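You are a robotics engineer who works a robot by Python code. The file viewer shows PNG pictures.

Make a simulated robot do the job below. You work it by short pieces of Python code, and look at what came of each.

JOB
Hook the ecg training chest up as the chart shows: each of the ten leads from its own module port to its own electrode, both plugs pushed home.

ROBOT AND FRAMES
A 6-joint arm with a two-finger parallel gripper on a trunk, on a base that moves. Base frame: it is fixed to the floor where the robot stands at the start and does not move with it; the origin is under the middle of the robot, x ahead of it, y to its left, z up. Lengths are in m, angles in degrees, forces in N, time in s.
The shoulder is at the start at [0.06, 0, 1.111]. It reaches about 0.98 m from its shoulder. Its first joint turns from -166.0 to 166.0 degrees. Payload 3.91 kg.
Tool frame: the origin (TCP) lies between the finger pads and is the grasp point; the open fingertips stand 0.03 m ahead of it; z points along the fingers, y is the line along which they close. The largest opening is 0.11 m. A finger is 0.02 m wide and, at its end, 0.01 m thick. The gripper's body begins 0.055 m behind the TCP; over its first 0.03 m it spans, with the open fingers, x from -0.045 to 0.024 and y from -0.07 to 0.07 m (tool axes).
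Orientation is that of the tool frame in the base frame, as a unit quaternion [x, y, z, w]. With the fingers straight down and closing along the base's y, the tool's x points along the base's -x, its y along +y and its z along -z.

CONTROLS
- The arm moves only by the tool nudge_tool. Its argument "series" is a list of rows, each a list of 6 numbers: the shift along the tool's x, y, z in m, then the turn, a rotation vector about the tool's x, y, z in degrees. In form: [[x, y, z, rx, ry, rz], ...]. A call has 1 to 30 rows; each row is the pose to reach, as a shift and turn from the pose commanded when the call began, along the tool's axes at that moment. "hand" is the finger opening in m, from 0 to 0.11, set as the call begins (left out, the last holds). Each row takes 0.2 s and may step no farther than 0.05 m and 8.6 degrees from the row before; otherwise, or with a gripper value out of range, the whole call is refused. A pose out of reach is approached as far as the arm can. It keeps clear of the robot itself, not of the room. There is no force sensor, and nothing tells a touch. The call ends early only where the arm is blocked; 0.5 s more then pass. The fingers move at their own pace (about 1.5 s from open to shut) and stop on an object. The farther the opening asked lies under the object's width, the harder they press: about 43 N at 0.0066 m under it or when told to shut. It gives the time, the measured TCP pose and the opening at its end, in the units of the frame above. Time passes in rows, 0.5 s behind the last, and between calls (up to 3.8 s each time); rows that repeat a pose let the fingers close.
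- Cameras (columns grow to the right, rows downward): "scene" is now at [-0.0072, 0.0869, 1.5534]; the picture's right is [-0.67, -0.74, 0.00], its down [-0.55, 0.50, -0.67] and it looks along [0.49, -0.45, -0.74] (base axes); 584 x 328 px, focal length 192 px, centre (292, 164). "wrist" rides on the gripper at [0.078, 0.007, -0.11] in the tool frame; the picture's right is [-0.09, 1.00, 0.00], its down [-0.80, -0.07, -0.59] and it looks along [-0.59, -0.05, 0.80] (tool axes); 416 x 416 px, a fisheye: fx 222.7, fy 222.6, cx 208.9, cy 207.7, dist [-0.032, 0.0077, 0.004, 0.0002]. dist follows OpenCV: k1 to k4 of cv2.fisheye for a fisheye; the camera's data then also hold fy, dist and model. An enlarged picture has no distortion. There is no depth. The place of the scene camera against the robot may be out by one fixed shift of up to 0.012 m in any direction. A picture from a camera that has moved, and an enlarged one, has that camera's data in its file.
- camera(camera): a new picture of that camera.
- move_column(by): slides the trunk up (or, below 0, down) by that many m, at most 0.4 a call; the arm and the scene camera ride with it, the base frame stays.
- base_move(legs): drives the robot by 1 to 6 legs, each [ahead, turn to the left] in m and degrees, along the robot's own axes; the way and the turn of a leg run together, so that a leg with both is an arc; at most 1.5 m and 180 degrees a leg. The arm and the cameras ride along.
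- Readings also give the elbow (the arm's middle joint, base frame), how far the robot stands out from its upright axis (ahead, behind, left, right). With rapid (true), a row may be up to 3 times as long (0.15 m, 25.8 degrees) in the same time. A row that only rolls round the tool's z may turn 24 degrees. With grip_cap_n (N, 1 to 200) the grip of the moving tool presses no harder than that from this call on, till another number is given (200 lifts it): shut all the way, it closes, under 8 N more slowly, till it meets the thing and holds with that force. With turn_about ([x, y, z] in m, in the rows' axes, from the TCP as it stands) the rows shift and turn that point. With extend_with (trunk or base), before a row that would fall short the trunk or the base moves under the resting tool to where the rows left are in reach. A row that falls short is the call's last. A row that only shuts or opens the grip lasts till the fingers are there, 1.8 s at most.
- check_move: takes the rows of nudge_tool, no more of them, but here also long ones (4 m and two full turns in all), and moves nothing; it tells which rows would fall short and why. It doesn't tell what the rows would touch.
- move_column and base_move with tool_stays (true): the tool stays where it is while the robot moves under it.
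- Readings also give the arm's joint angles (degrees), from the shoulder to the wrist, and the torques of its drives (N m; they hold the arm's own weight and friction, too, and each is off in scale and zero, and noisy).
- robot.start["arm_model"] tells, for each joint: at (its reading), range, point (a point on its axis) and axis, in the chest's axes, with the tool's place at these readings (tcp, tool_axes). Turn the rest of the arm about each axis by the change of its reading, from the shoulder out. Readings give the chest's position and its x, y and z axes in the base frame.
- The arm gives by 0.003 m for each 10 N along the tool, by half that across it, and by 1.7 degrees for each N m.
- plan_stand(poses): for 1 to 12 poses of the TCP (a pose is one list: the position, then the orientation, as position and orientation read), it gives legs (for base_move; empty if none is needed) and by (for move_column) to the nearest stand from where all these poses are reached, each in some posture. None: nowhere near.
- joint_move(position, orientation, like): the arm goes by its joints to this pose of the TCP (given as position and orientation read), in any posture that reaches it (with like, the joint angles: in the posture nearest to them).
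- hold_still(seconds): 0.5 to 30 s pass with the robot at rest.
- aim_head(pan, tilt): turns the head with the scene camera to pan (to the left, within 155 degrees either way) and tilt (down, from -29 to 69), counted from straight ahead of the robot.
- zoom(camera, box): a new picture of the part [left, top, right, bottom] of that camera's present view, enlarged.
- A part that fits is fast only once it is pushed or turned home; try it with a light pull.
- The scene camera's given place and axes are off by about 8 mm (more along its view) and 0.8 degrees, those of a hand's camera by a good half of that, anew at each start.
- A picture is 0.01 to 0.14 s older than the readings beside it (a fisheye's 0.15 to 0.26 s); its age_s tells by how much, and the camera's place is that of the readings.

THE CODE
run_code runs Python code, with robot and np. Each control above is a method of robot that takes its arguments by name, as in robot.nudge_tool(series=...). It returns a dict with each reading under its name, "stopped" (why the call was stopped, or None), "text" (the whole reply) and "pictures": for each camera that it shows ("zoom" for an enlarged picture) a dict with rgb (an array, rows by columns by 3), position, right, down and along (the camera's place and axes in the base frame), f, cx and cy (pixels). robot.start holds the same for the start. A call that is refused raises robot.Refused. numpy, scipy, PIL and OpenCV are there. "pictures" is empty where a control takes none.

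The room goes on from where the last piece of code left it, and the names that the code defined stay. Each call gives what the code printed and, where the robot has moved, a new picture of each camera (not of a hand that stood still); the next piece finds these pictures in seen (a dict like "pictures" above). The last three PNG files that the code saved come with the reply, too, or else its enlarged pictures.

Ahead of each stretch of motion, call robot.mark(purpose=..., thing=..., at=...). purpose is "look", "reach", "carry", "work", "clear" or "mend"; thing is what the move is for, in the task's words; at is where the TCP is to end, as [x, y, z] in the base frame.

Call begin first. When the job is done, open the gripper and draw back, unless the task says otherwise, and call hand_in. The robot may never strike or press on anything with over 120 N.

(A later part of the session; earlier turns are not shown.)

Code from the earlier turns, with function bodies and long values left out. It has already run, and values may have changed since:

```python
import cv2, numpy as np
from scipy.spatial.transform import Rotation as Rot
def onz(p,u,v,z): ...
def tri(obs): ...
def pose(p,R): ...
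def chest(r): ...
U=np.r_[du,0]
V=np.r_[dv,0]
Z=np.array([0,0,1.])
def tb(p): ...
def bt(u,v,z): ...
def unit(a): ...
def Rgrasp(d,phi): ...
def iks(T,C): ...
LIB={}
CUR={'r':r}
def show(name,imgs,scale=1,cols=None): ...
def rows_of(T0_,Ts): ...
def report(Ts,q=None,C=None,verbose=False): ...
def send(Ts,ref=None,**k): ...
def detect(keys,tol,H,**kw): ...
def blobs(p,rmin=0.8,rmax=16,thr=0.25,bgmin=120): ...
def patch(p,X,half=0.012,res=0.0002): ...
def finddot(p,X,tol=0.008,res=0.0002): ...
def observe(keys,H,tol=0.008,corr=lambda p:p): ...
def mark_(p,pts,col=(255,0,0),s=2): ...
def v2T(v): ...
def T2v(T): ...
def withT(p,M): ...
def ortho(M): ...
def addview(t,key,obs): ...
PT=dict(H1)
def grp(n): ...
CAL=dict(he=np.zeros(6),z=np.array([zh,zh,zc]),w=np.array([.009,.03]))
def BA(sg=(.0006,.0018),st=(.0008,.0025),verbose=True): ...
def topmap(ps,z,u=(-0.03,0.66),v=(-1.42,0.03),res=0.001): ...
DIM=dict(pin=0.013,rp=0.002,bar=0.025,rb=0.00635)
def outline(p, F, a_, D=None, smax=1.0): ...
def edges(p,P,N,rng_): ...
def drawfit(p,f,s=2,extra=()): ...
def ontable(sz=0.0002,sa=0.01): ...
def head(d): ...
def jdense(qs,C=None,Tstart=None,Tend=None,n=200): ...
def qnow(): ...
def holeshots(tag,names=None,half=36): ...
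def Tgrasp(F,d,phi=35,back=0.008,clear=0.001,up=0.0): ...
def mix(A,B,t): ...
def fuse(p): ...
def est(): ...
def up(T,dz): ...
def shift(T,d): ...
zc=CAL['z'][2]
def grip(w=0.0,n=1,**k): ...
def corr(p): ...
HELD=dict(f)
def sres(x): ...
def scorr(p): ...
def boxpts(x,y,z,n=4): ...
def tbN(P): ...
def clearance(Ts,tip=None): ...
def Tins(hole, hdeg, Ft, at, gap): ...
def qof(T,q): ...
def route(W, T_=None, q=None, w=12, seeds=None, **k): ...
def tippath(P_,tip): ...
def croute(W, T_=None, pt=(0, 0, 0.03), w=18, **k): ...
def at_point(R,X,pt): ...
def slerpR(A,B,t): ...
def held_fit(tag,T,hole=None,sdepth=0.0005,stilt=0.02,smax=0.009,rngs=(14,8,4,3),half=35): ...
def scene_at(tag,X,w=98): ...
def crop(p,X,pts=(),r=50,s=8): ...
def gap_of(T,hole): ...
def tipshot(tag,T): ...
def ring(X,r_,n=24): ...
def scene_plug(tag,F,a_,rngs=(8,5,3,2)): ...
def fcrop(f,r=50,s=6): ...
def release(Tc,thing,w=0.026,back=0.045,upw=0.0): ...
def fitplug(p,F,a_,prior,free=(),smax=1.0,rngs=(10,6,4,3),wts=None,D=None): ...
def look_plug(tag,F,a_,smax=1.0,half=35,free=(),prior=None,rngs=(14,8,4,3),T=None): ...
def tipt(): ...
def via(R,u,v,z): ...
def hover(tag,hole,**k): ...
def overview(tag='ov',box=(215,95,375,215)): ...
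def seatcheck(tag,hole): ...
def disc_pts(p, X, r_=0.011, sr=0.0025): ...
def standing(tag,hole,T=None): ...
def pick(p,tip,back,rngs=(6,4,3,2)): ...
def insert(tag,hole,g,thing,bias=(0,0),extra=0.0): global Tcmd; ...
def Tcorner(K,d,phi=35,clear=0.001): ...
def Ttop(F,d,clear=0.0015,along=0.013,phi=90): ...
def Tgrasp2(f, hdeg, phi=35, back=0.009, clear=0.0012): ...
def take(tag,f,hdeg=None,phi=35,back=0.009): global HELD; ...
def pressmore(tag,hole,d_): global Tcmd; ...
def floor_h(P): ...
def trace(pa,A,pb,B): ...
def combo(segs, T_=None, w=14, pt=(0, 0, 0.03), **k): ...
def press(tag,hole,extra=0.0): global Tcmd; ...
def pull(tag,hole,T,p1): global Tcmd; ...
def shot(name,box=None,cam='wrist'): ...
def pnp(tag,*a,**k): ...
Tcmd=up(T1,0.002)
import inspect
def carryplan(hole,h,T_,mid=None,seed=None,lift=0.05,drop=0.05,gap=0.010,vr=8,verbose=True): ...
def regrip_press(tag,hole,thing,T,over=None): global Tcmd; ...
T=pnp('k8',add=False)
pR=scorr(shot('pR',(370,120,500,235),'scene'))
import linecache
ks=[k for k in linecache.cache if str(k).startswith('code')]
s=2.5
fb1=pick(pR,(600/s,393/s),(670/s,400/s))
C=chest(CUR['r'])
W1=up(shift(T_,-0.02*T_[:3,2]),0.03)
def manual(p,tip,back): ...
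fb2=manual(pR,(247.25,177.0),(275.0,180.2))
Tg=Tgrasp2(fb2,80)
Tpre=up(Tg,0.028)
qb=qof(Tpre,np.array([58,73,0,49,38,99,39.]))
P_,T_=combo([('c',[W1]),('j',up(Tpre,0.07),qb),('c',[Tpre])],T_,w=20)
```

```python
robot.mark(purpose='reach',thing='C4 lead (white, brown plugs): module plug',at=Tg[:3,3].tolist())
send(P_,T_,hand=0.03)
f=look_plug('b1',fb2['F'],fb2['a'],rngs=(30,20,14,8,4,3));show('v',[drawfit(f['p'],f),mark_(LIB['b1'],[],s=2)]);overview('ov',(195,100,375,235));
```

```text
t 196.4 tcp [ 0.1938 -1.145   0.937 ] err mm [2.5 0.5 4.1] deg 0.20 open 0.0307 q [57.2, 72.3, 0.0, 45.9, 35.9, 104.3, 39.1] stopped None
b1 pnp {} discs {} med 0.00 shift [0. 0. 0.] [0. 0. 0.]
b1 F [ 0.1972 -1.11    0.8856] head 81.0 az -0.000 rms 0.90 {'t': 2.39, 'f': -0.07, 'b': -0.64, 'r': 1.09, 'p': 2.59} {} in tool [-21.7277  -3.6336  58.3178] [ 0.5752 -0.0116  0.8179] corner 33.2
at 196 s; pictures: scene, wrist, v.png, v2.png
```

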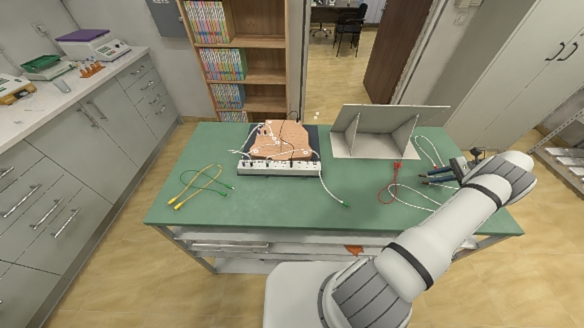

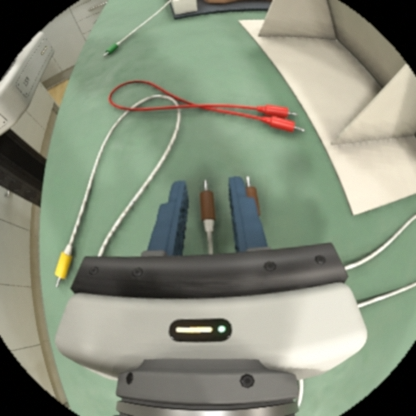

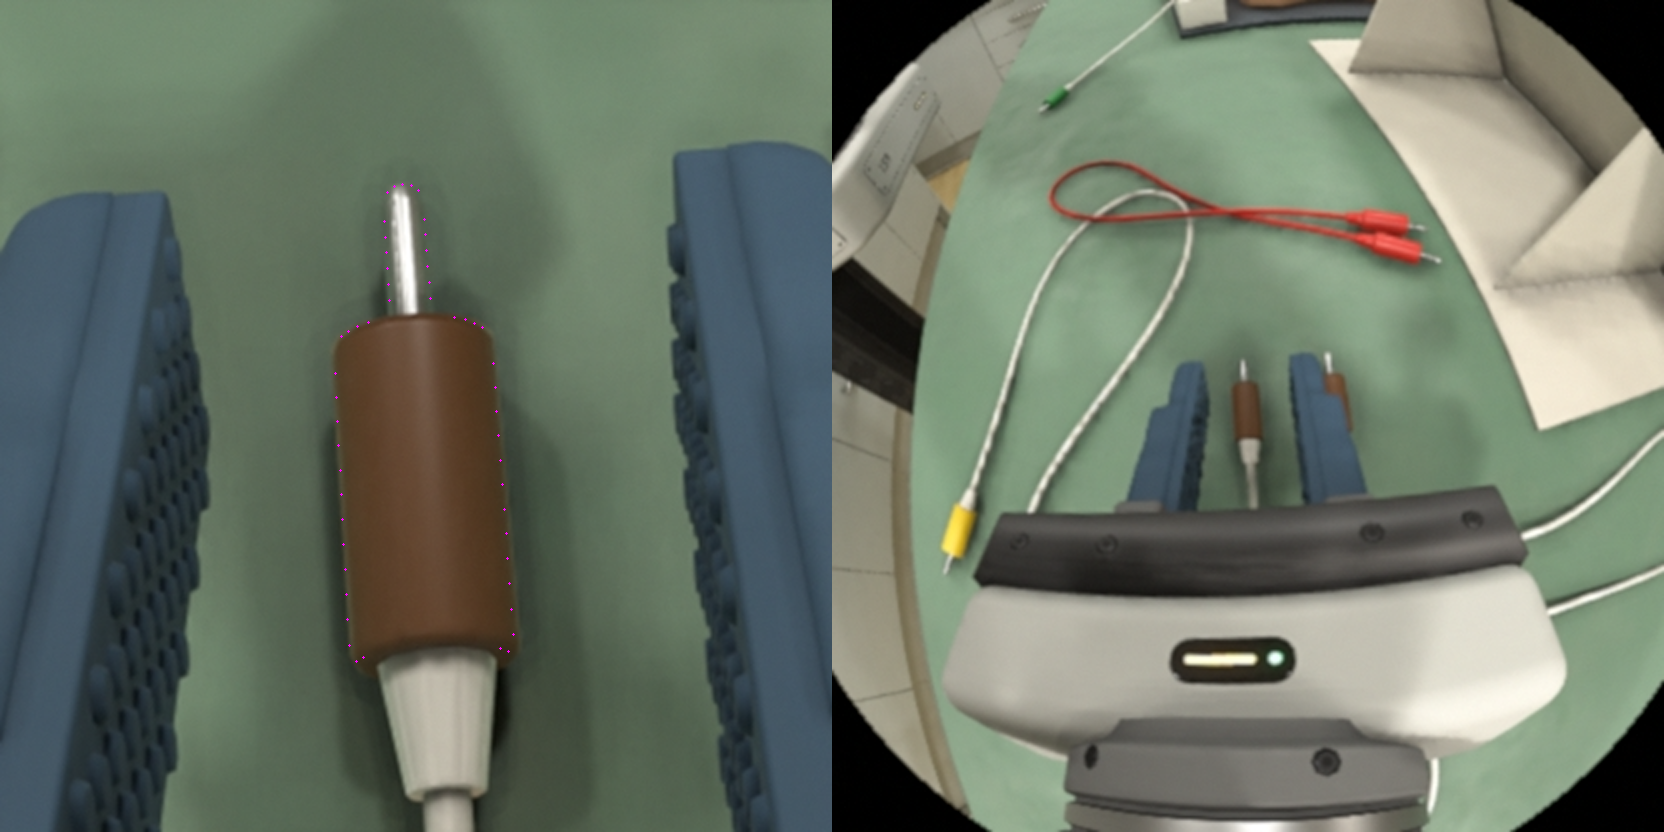

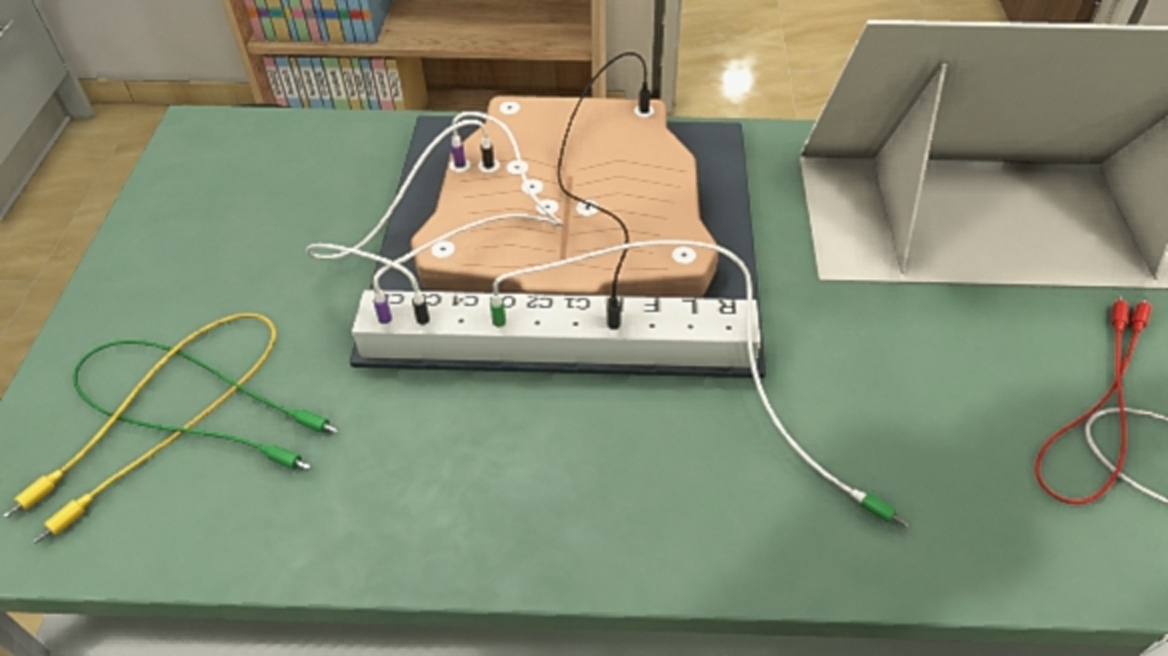

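```python
g=take('b2',f);show('v',[drawfit(g['p'],g),crop(scene_at('Sb2',g['F']),g['F'],[g['F'],g['F']+DIM['pin']*g['a']],52)])
C=chest(CUR['r'])
for h in (-20,-10,0,10,20):
    Ti=Tins(PT['C4'],h,HELD['Ft'],HELD['at'],0.010);print(h,[np.round(x).astype(int) for x in iks(Ti,C)[0]])
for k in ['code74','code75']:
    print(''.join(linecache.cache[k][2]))
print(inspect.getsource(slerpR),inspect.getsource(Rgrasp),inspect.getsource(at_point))
```

```text
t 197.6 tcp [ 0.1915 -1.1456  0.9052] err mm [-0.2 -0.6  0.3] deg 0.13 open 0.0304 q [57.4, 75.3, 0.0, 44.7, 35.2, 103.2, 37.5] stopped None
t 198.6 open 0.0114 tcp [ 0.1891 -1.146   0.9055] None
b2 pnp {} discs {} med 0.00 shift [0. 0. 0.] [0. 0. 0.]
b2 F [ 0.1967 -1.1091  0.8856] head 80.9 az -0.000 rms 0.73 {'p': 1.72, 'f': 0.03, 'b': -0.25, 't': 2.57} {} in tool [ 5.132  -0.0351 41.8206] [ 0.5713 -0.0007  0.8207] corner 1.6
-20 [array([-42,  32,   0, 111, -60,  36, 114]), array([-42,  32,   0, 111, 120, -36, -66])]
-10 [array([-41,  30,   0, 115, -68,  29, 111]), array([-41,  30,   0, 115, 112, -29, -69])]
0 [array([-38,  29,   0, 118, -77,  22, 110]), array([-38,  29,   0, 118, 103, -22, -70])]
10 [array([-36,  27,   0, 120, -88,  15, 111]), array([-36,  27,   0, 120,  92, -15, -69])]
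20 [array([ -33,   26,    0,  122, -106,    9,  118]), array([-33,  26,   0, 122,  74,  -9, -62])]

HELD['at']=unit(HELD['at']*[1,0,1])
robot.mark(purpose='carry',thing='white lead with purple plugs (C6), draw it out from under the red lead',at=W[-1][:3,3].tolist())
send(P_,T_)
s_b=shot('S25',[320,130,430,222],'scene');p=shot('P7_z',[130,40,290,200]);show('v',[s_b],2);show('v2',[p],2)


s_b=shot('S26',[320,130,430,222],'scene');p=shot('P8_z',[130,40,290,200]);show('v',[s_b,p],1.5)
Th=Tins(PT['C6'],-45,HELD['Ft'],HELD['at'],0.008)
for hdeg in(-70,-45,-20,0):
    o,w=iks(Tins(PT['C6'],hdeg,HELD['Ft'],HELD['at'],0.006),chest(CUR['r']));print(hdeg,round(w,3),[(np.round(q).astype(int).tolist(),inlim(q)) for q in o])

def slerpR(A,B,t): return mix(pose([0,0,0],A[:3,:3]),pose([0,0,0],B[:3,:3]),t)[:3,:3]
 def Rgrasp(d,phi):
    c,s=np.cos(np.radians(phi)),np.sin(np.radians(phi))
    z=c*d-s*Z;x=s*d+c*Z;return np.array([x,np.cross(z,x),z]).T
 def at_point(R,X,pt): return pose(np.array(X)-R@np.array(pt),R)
at 199 s; pictures: scene, wrist, v.png
```

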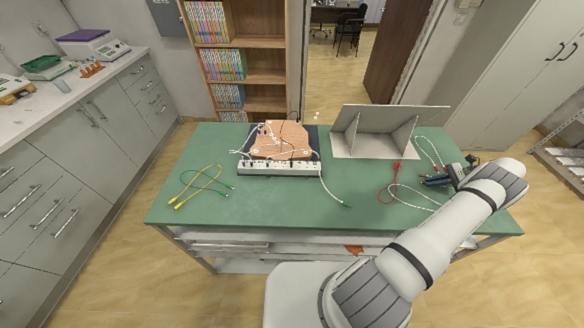

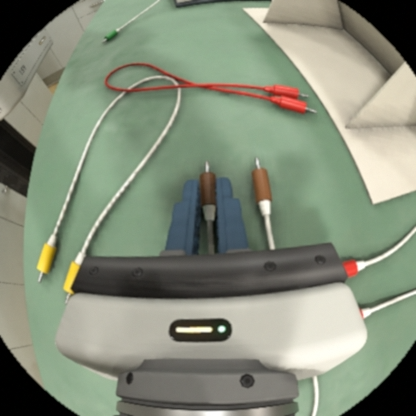

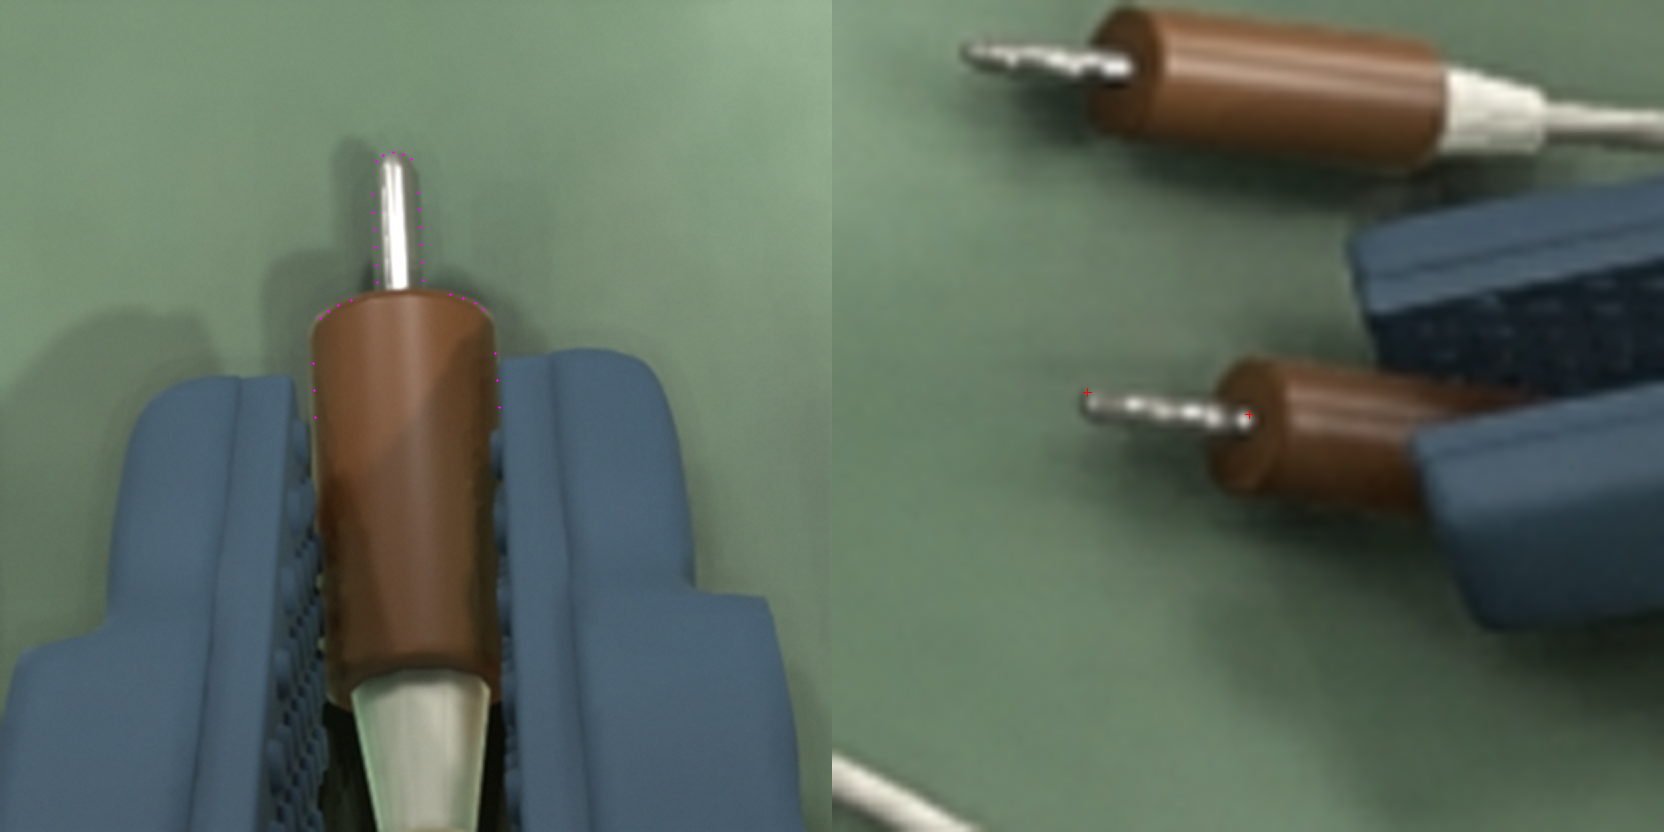

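```python
def Rins(h): return Tins(PT['C4'],h,HELD['Ft'],HELD['at'],0.01)
def pitched(T,deg): 
    return pose(T[:3,3],T[:3,:3]@Rot.from_euler('y',deg,degrees=True).as_matrix())
def show_path(P_,Q,step=2):
    for i,(T,q) in enumerate(zip(P_,Q)):
        if i%step==0 or i==len(P_)-1:print(i,tb((T@np.r_[HELD['Ft'],1])[:3]),np.round([T[:3,:3]@HELD['at']@x for x in (U,V,Z)],2),np.round(q).astype(int))
T_=est();F0=tb((T_@np.r_[HELD['Ft'],1])[:3])
Ra=Rins(-75);Rb=Rins(-55)
W=[up(T_,0.04),via(pose([0,0,0],slerpR(T_,Ra,0.5)),0.205,-1.125,1.14),via(Ra,0.195,-1.09,1.39),via(Rb,0.05,-0.65,1.39)]
P_,T_=croute(W,T_,w=22,vp=0.04);Q=report(P_);print(clearance(P_,tipt()));show_path(P_,Q)
```

```text
26 rows; lim ok True ikerr 0.0000 maxstep [8 7 0 6 6 4 5] end [-35 -18   0  99 -35  98  86]
{'body': (40, 0), 'shell': (71, 0), 'cam': (166, 0), 'wrist': (79, 0), 'tip': (26, 0)}
0 [ 0.1967 -1.1091  0.9056] [ 0.16  0.99 -0.  ] [ 57  74   0  45  35 104  38]
2 [ 0.1986 -1.1124  0.9785] [ 0.12  0.97 -0.19] [56 61  0 54 30 99 37]
4 [ 0.2014 -1.1176  1.0506] [ 0.07  0.89 -0.44] [53 49  0 60 21 92 37]
6 [ 0.204  -1.1227  1.1249] [ 0.03  0.75 -0.66] [50 39  0 63 12 86 38]
8 [ 0.2024 -1.1162  1.2005] [ 0.01  0.56 -0.83] [46 29  0 66  3 81 39]
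10 [ 0.1993 -1.1054  1.2775] [-0.    0.35 -0.94] [41 21  0 67 -7 78 42]
12 [ 0.1959 -1.0937  1.3568] [-0.    0.1  -0.99] [ 36  15   0  68 -19  75  43]
14 [ 0.1764 -1.0336  1.39  ] [-0.  0. -1.] [ 29   5   0  77 -25  73  47]
16 [ 0.1514 -0.9578  1.39  ] [ 0. -0. -1.] [ 22  -4   0  87 -27  74  51]
18 [ 0.1264 -0.8819  1.39  ] [-0. -0. -1.] [ 11 -11   0  94 -29  78  57]
20 [ 0.1014 -0.8059  1.39  ] [ 0. -0. -1.] [ -2 -16   0  98 -32  83  65]
22 [ 0.0763 -0.7299  1.39  ] [-0.  0. -1.] [-18 -19   0 100 -34  90  75]
24 [ 0.0544 -0.6633  1.39  ] [ 0. -0. -1.] [-32 -18   0  99 -35  97  85]
25 [ 0.05 -0.65  1.39] [ 0. -0. -1.] [-35 -18   0  99 -35  98  86]
at 199 s; pictures: none, as the robot has not moved
```

```python
Rb=Rins(-65)
W=[up(T_,0.04),via(pose([0,0,0],slerpR(T_,Ra,0.5)),0.205,-1.125,1.14),via(Ra,0.195,-1.09,1.39),via(Rb,0.07,-0.66,1.39)]
P_,T_=croute(W,T_,w=22,vp=0.04);Q=report(P_)
print(robot.check_move(series=rows_of(T_,P_))['text'])
```

```text
26 rows; lim ok True ikerr 0.0000 maxstep [7 6 0 5 6 4 5] end [-31 -13   0  95 -35 100  92]
every row is in reach
at 199 s; pictures: scene, wrist
```

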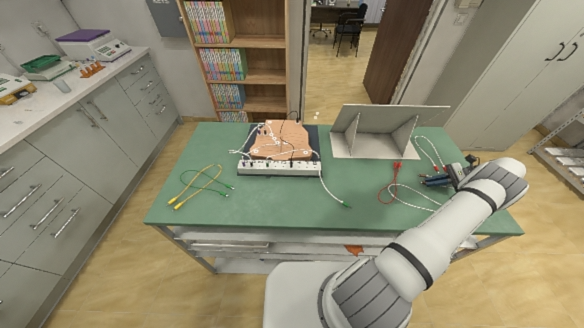

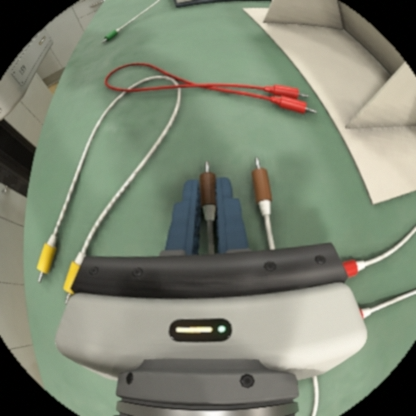

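```python
robot.mark(purpose='carry',thing='C4 lead (white, brown plugs): module plug to port C4',at=Rins(-20)[:3,3].tolist())
send(P_,T_)
sA=scorr(shot('sA',(195,60,420,240),'scene'));wA=corr(shot('wA'));show('v',[sA],2.5);show('v2',[wA],2)
```

```text
t 204.3 tcp [ 0.0628 -0.641   1.4274] err mm [1.  1.1 0.1] deg 0.17 open 0.0114 q [-31.0, -12.8, 0.0, 95.2, -35.3, 100.7, 91.9] stopped None
at 204 s; pictures: scene, wrist, v.png, v2.png
```

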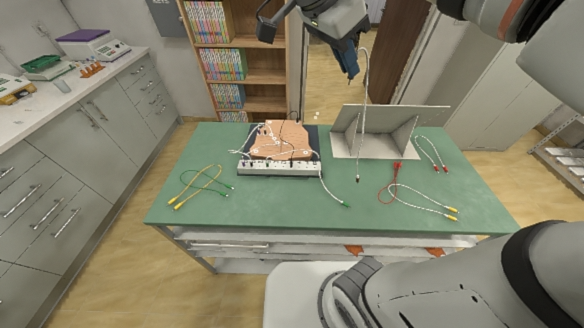

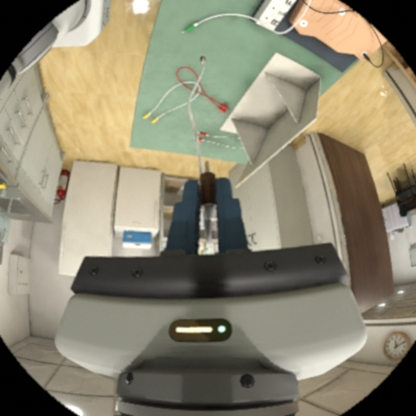

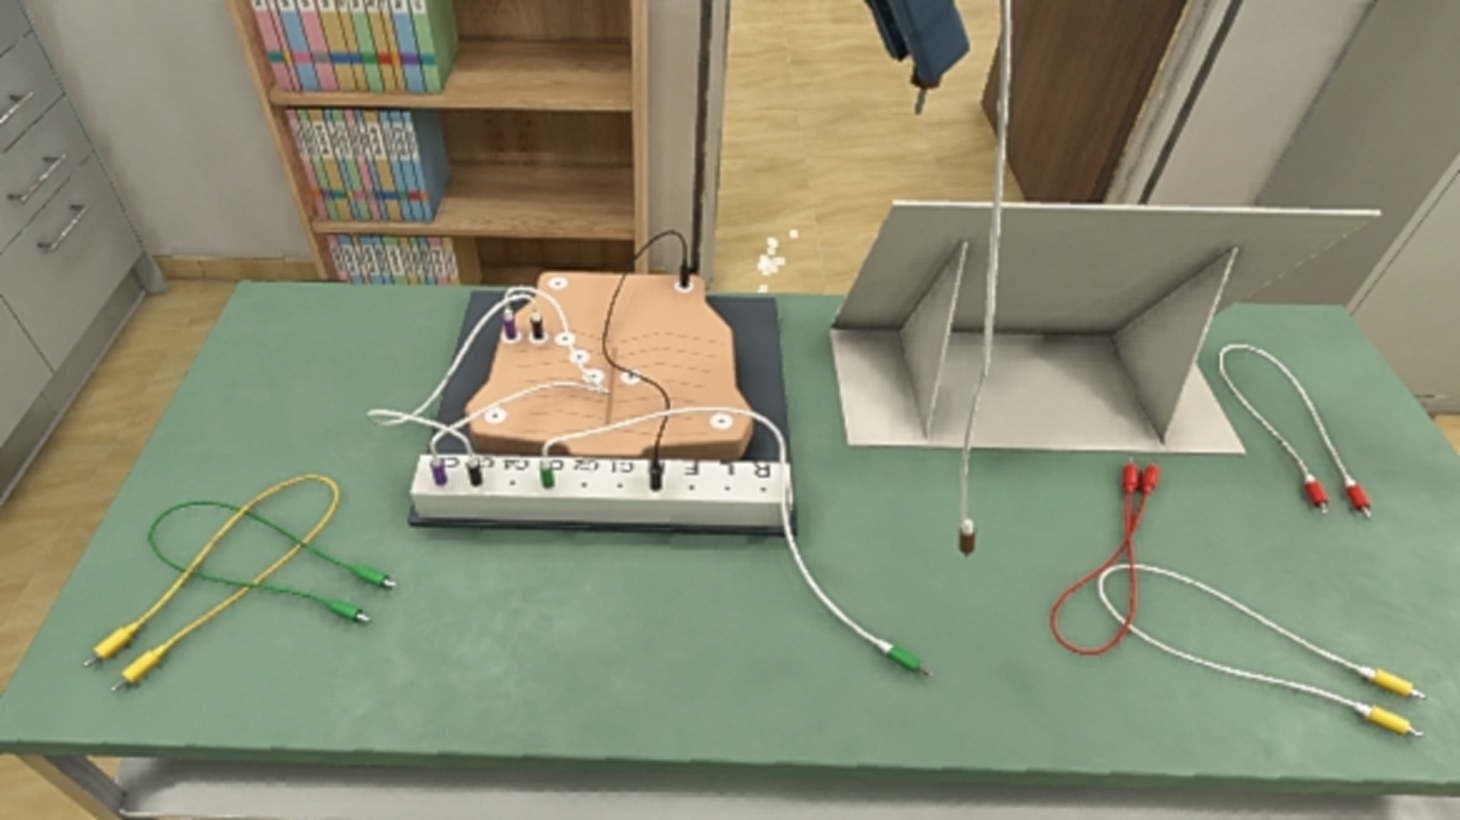

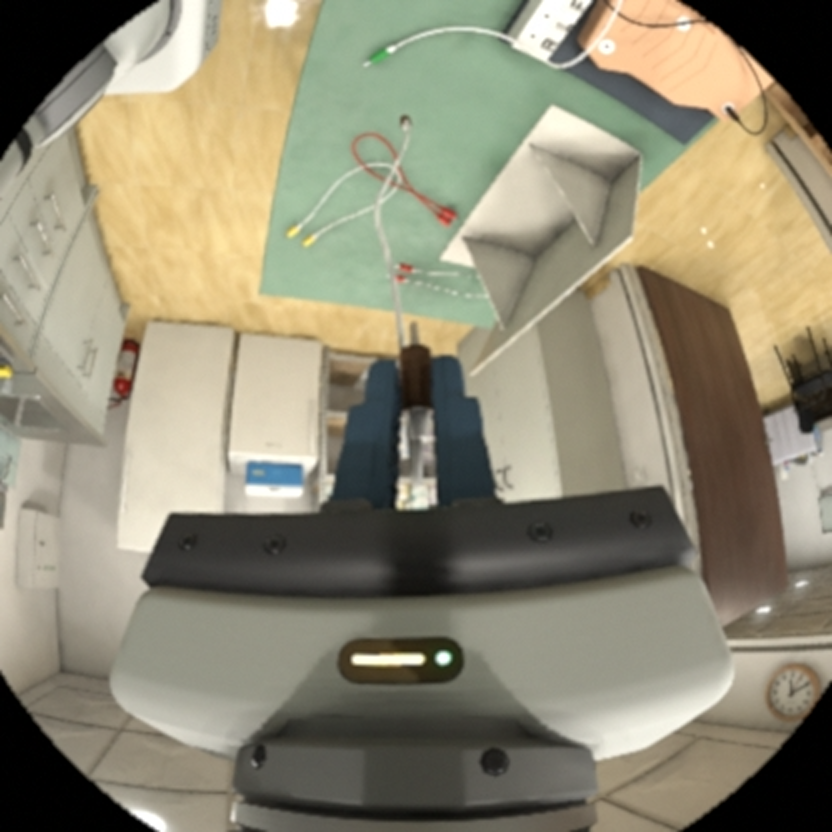

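```python
X,e=tri([(sA,967/2.5,540/2.5),(wA,405/2,121/2)]);print(tb(X),e)
sB=scorr(shot('sB',(195,60,420,240),'scene'));show('v',[sB],2.5)
```

```text
[ 0.1273 -0.7937  0.9969] [0.0005, 0.0005]
at 208 s; pictures: v.png
```

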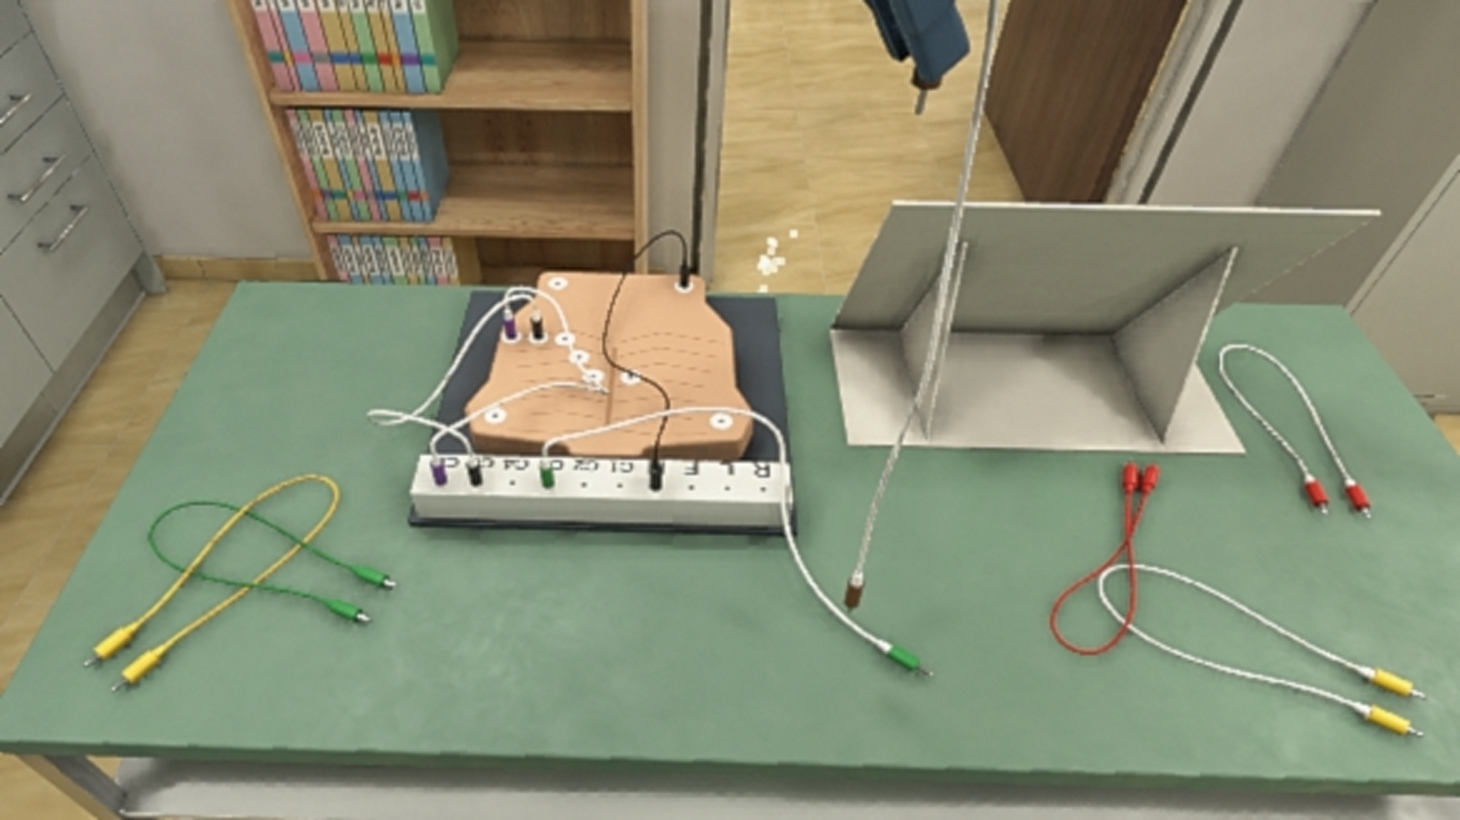

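```python
print(tb(onz(sB,853/2.5,593/2.5,0.99)))
T_=est();Th=Rins(-12)
W=[via(Rins(-60),0.066,-0.615,1.31),via(Rins(-50),0.075,-0.535,1.21),via(Rins(-35),0.115,-0.445,1.10),via(Rins(-15),0.215,-0.408,1.02),up(Th,0.03),Th]
P_,T_=croute(W,T_,w=22,vp=0.032);Q=report(P_);print(clearance(P_,tipt()));show_path(P_,Q)
```

```text
[ 0.0791 -0.6968  0.99  ]
19 rows; lim ok True ikerr 0.0000 maxstep [3 4 0 5 5 5 4] end [-41  30   0 114 -66  30 112]
{'body': (95, 18), 'shell': (163, 18), 'cam': (132, 18), 'wrist': (174, 18), 'tip': (10, 18)}
0 [ 0.0706 -0.6515  1.376 ] [-0. -0. -1.] [-32 -13   0  98 -35  99  94]
2 [ 0.0675 -0.6195  1.3204] [-0. -0. -1.] [-38 -13   0 106 -34  93 100]
4 [ 0.0698 -0.5817  1.2683] [-0.  0. -1.] [-43 -10   0 112 -34  86 105]
6 [ 0.0757 -0.5414  1.2181] [-0. -0. -1.] [-47  -6   0 116 -35  79 109]
8 [ 0.09   -0.5013  1.1688] [-0. -0. -1.] [-49   0   0 118 -37  71 110]
10 [ 0.1087 -0.4619  1.1201] [ 0. -0. -1.] [-51   6   0 118 -40  62 111]
12 [ 0.1464 -0.4334  1.0749] [ 0.  0. -1.] [-49  13   0 118 -45  52 109]
14 [ 0.1953 -0.4156  1.0349] [-0. -0. -1.] [-45  19   0 116 -52  42 104]
16 [ 0.234  -0.4065  0.9846] [-0. -0. -1.] [-42  26   0 114 -60  33 106]
18 [ 0.2408 -0.406   0.9508] [-0. -0. -1.] [-41  30   0 114 -66  30 112]
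at 210 s; pictures: none, as the robot has not moved
```

```python
robot.mark(purpose='carry',thing='C4 lead (white, brown plugs): module plug to port C4',at=Th[:3,3].tolist())
send(P_,T_);g=hover('b3','C4');overview('ov',(195,100,375,235));
```

```text
t 213.9 tcp [ 0.2169 -0.3996  0.9862] err mm [-4.7  2.3 -1.8] deg 0.51 open 0.0114 q [-41.3, 30.4, 0.0, 114.4, -66.3, 30.2, 112.0] stopped None
b3 pnp {'R': 0.4, 'L': 0.2, 'F': 0.9, 'C1': 0.7, 'C2': 0.7, 'C4': 0.7, 'eR': 0.5} discs {'eL': 30} med 0.55 shift [0.8 0.3 0.3] [ 0.02 -0.04  0.08]
b3 in tool [ 5.1299 -0.043  41.992 ] [0.5697 0.0044 0.8218] was [ 5.132  -0.0351 41.8206] rms 0.57 {'p': -0.67, 'f': 0.06, 'b': 0.33, 't': 0.12}
   tip - hole mm (u,v,z) [-3.86  3.05  7.61] lean deg (u,v) [-0.   0.4]
at 218 s; pictures: scene, wrist, v.png, v2.png
```

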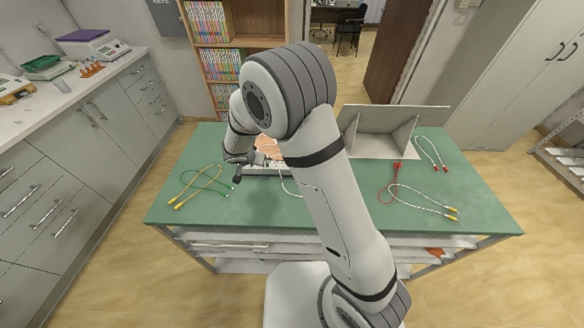

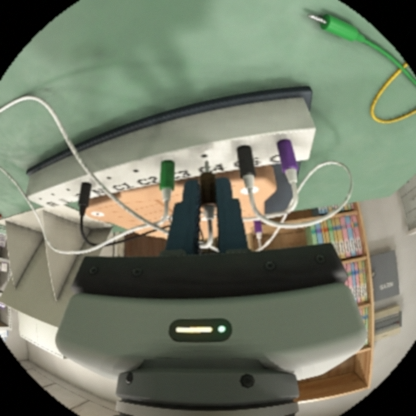

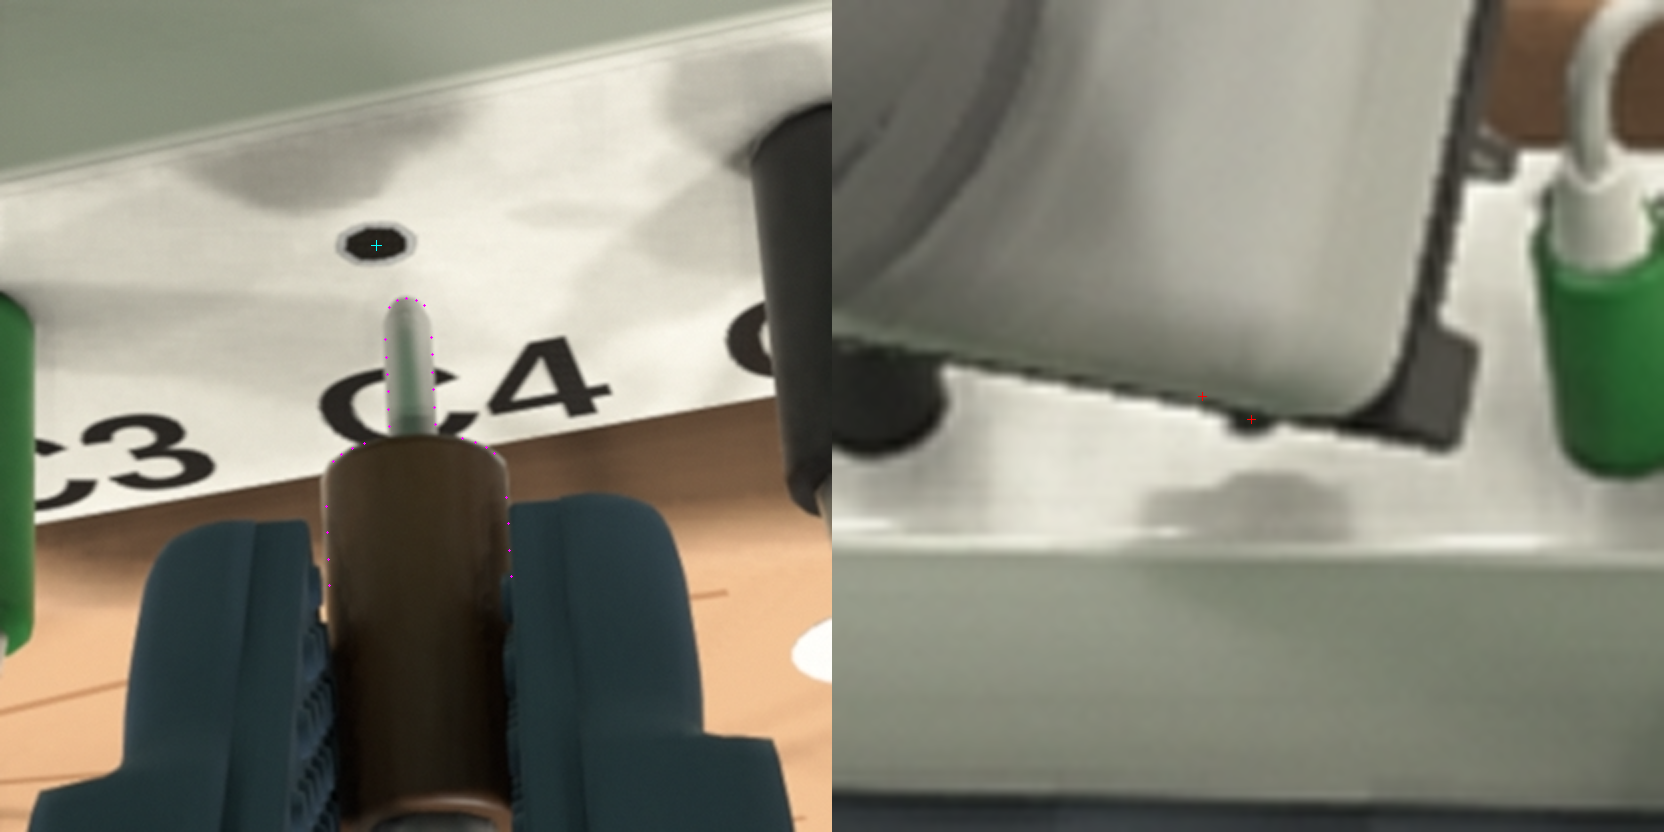

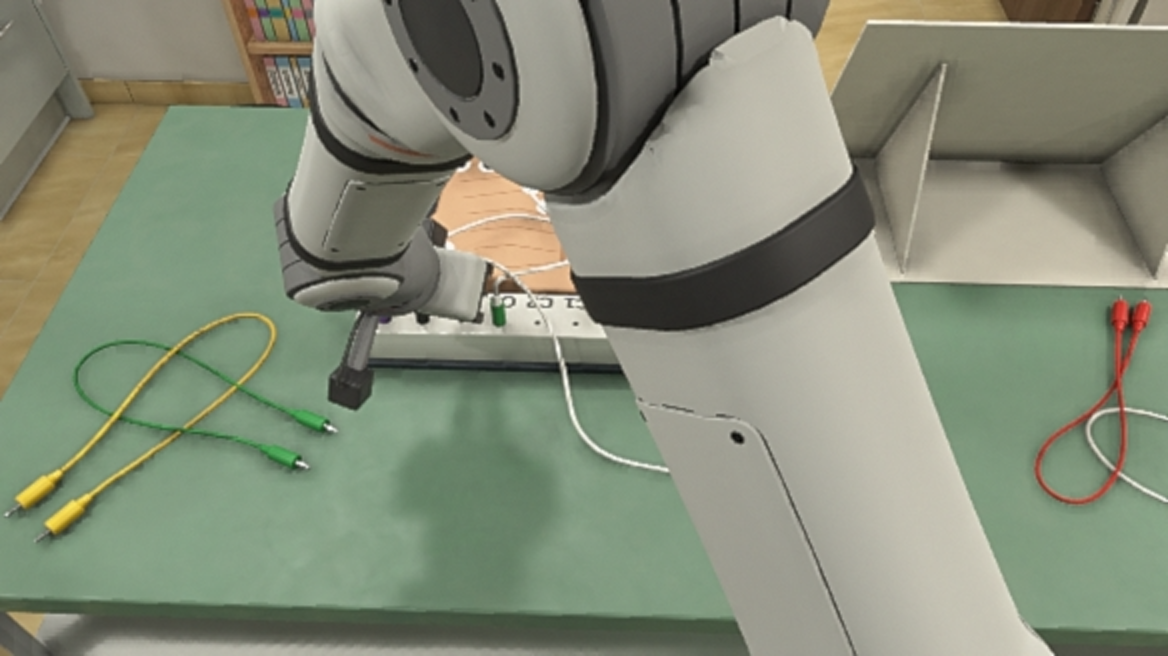

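```python
T=insert('b4','C4',g,'C4 lead (white, brown plugs): module plug')
```

```text
t 218.9 tcp [ 0.222  -0.4037  0.9735] err mm [ 0.4 -1.6  2.2] deg 0.23 open 0.0114 q [-40.7, 31.9, 0.0, 114.7, -69.7, 29.1, 115.4] stopped None
b4a pnp {'R': 0.1, 'L': 0.2, 'F': 0.2, 'C1': 0.7, 'C2': 0.5, 'eR': 0.2} discs {'eL': 27} med 0.50 shift [ 1.8  0.9 -0.1] [0.05 0.03 0.03]
   short of cmd mm [-0.2 -0.1  0.7] front - hole [-0.17 -0.07  7.64] tq [2.13, -15.97, 0.05, -3.9, -0.33, 0.79, -0.06]
t 221.7 tcp [ 0.2204 -0.4022  0.9652] err mm [-1.2 -0.1 13.7] deg 1.50 open 0.0114 q [-41.0, 33.2, 0.0, 115.1, -74.9, 29.1, 121.1] stopped None
b4b pnp {'R': 0.2, 'L': 0.1, 'F': 0.2, 'C1': 0.6, 'C2': 0.8, 'eR': 0.2} discs {'eL': 24} med 0.80 shift [ 1.7 -0.1  0. ] [ 0.11 -0.01  0.06]
   short of cmd mm [-1.1 -0.  12.2] front - hole [-0.21  0.05 -0.16] tq [1.9, -4.14, 0.14, 4.7, 1.41, -1.1, -0.06]
t 223.1 tcp [ 0.2222 -0.4013  0.9654] err mm [ 0.6  0.8 -1.3] deg 0.45 open 0.0114 q [-40.6, 32.7, 0.0, 114.8, -70.9, 28.6, 116.7] stopped None
b4c pnp {'R': 0.5, 'L': 0.2, 'F': 0.3, 'C1': 1.5, 'C2': 1.8, 'eR': 1.7} discs {'eL': 25} med 0.77 shift [ 1.7 -0.7 -0.1] [ 0.03 -0.21  0.13]
   short of cmd mm [-0.3  0.  -2. ] front - hole [-0.22  0.16  0.36] tq [3.68, -18.31, 0.09, -5.11, -0.72, 1.39, -0.03]
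at 223 s; pictures: scene, wrist, v.png
```

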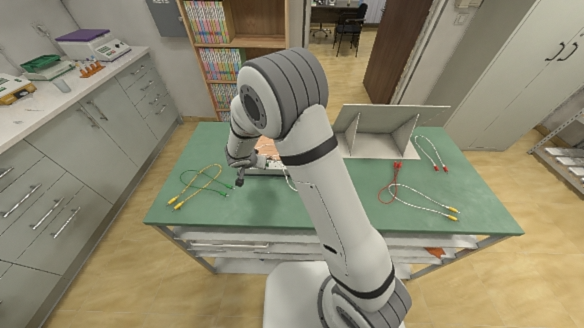

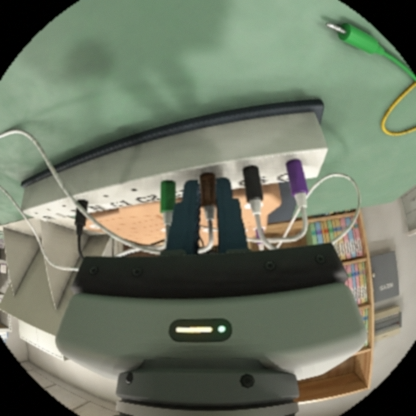

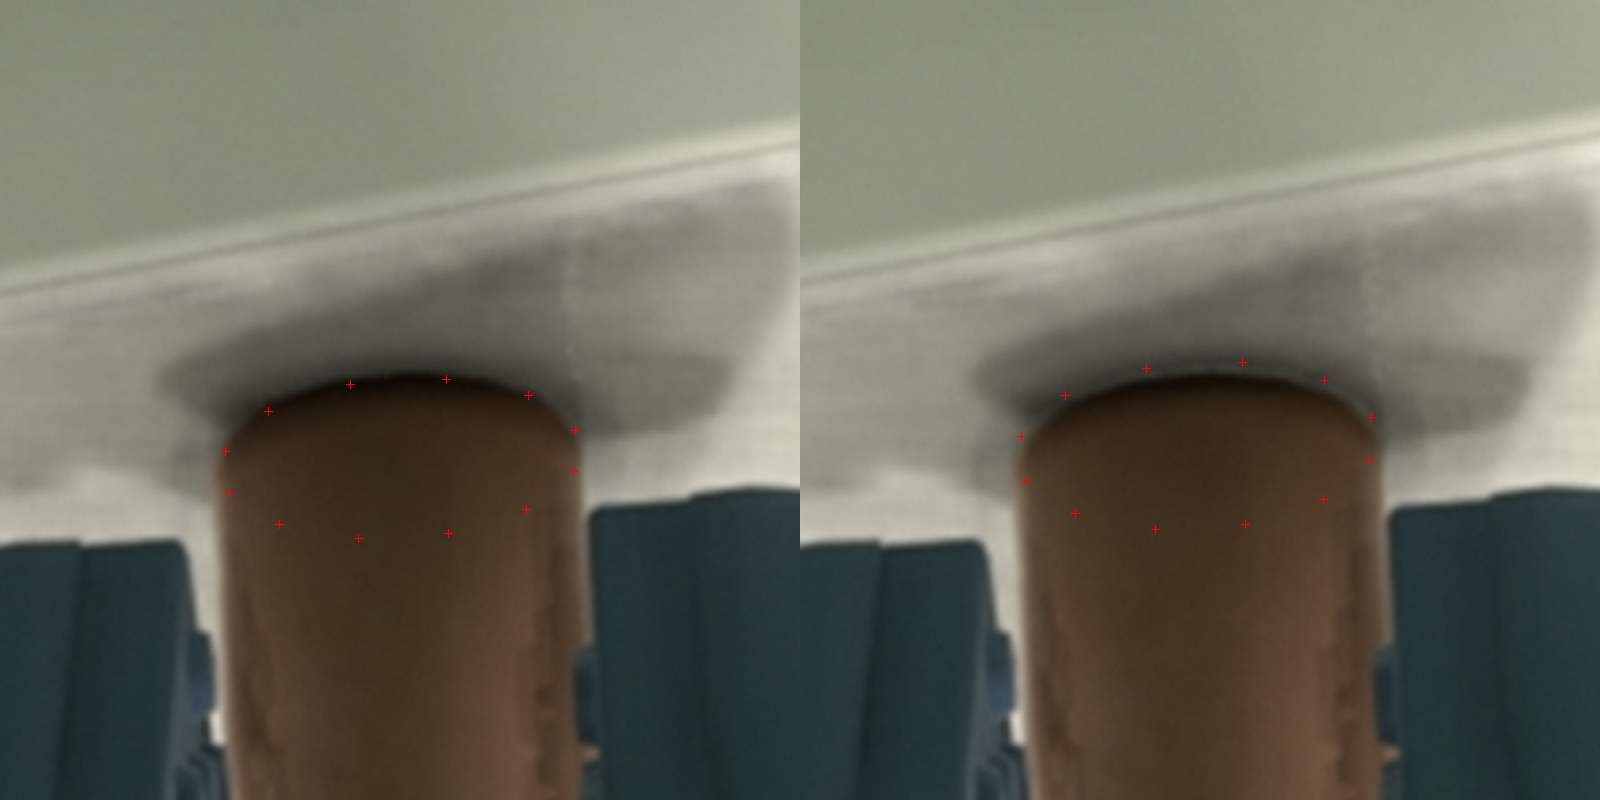

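```python
Tr=release(Tcmd,'C4 lead: module plug',w=0.02,back=0.05)
T=pnp('b5',add=False)
fs=[standing('b5',h_,T) for h_ in ('C4','C5','C3')]
wA=withT(LIB['b5'],T@CAL['H']);show('v',[mark_(wA,[bt(0.1,-0.65,zc),bt(0.1,-0.55,zc)],s=3)])
ov=overview('ov',(225,130,385,235));
```

```text
t 224.5 tcp [ 0.1943 -0.3986  1.0075] err mm [ 0.5 -2.2 -0.4] deg 0.32 open 0.0204 q [-43.3, 26.5, 0.0, 117.0, -63.4, 31.9, 110.4] stopped None
b5 pnp {'R': 0.5, 'L': 0.3, 'F': 0.1, 'C1': 1.1, 'C2': 0.7, 'eR': 0.2, 'e3': 0.7} discs {'eL': 31} med 0.33 shift [ 1.1 -0.7  1. ] [-0.05  0.01  0.09]
C4 front mm [-0.08  0.01 -0.11] rear z 29.54 lean [0.1 0.1]
C5 front mm [ 0.    0.08 -0.04] rear z 25.72 lean [-0.1  0.1]
C3 front mm [-0.08  0.02 -0.12] rear z 25.78 lean [0.2 0.1]
at 225 s; pictures: scene, wrist, v.png, v2.png
```

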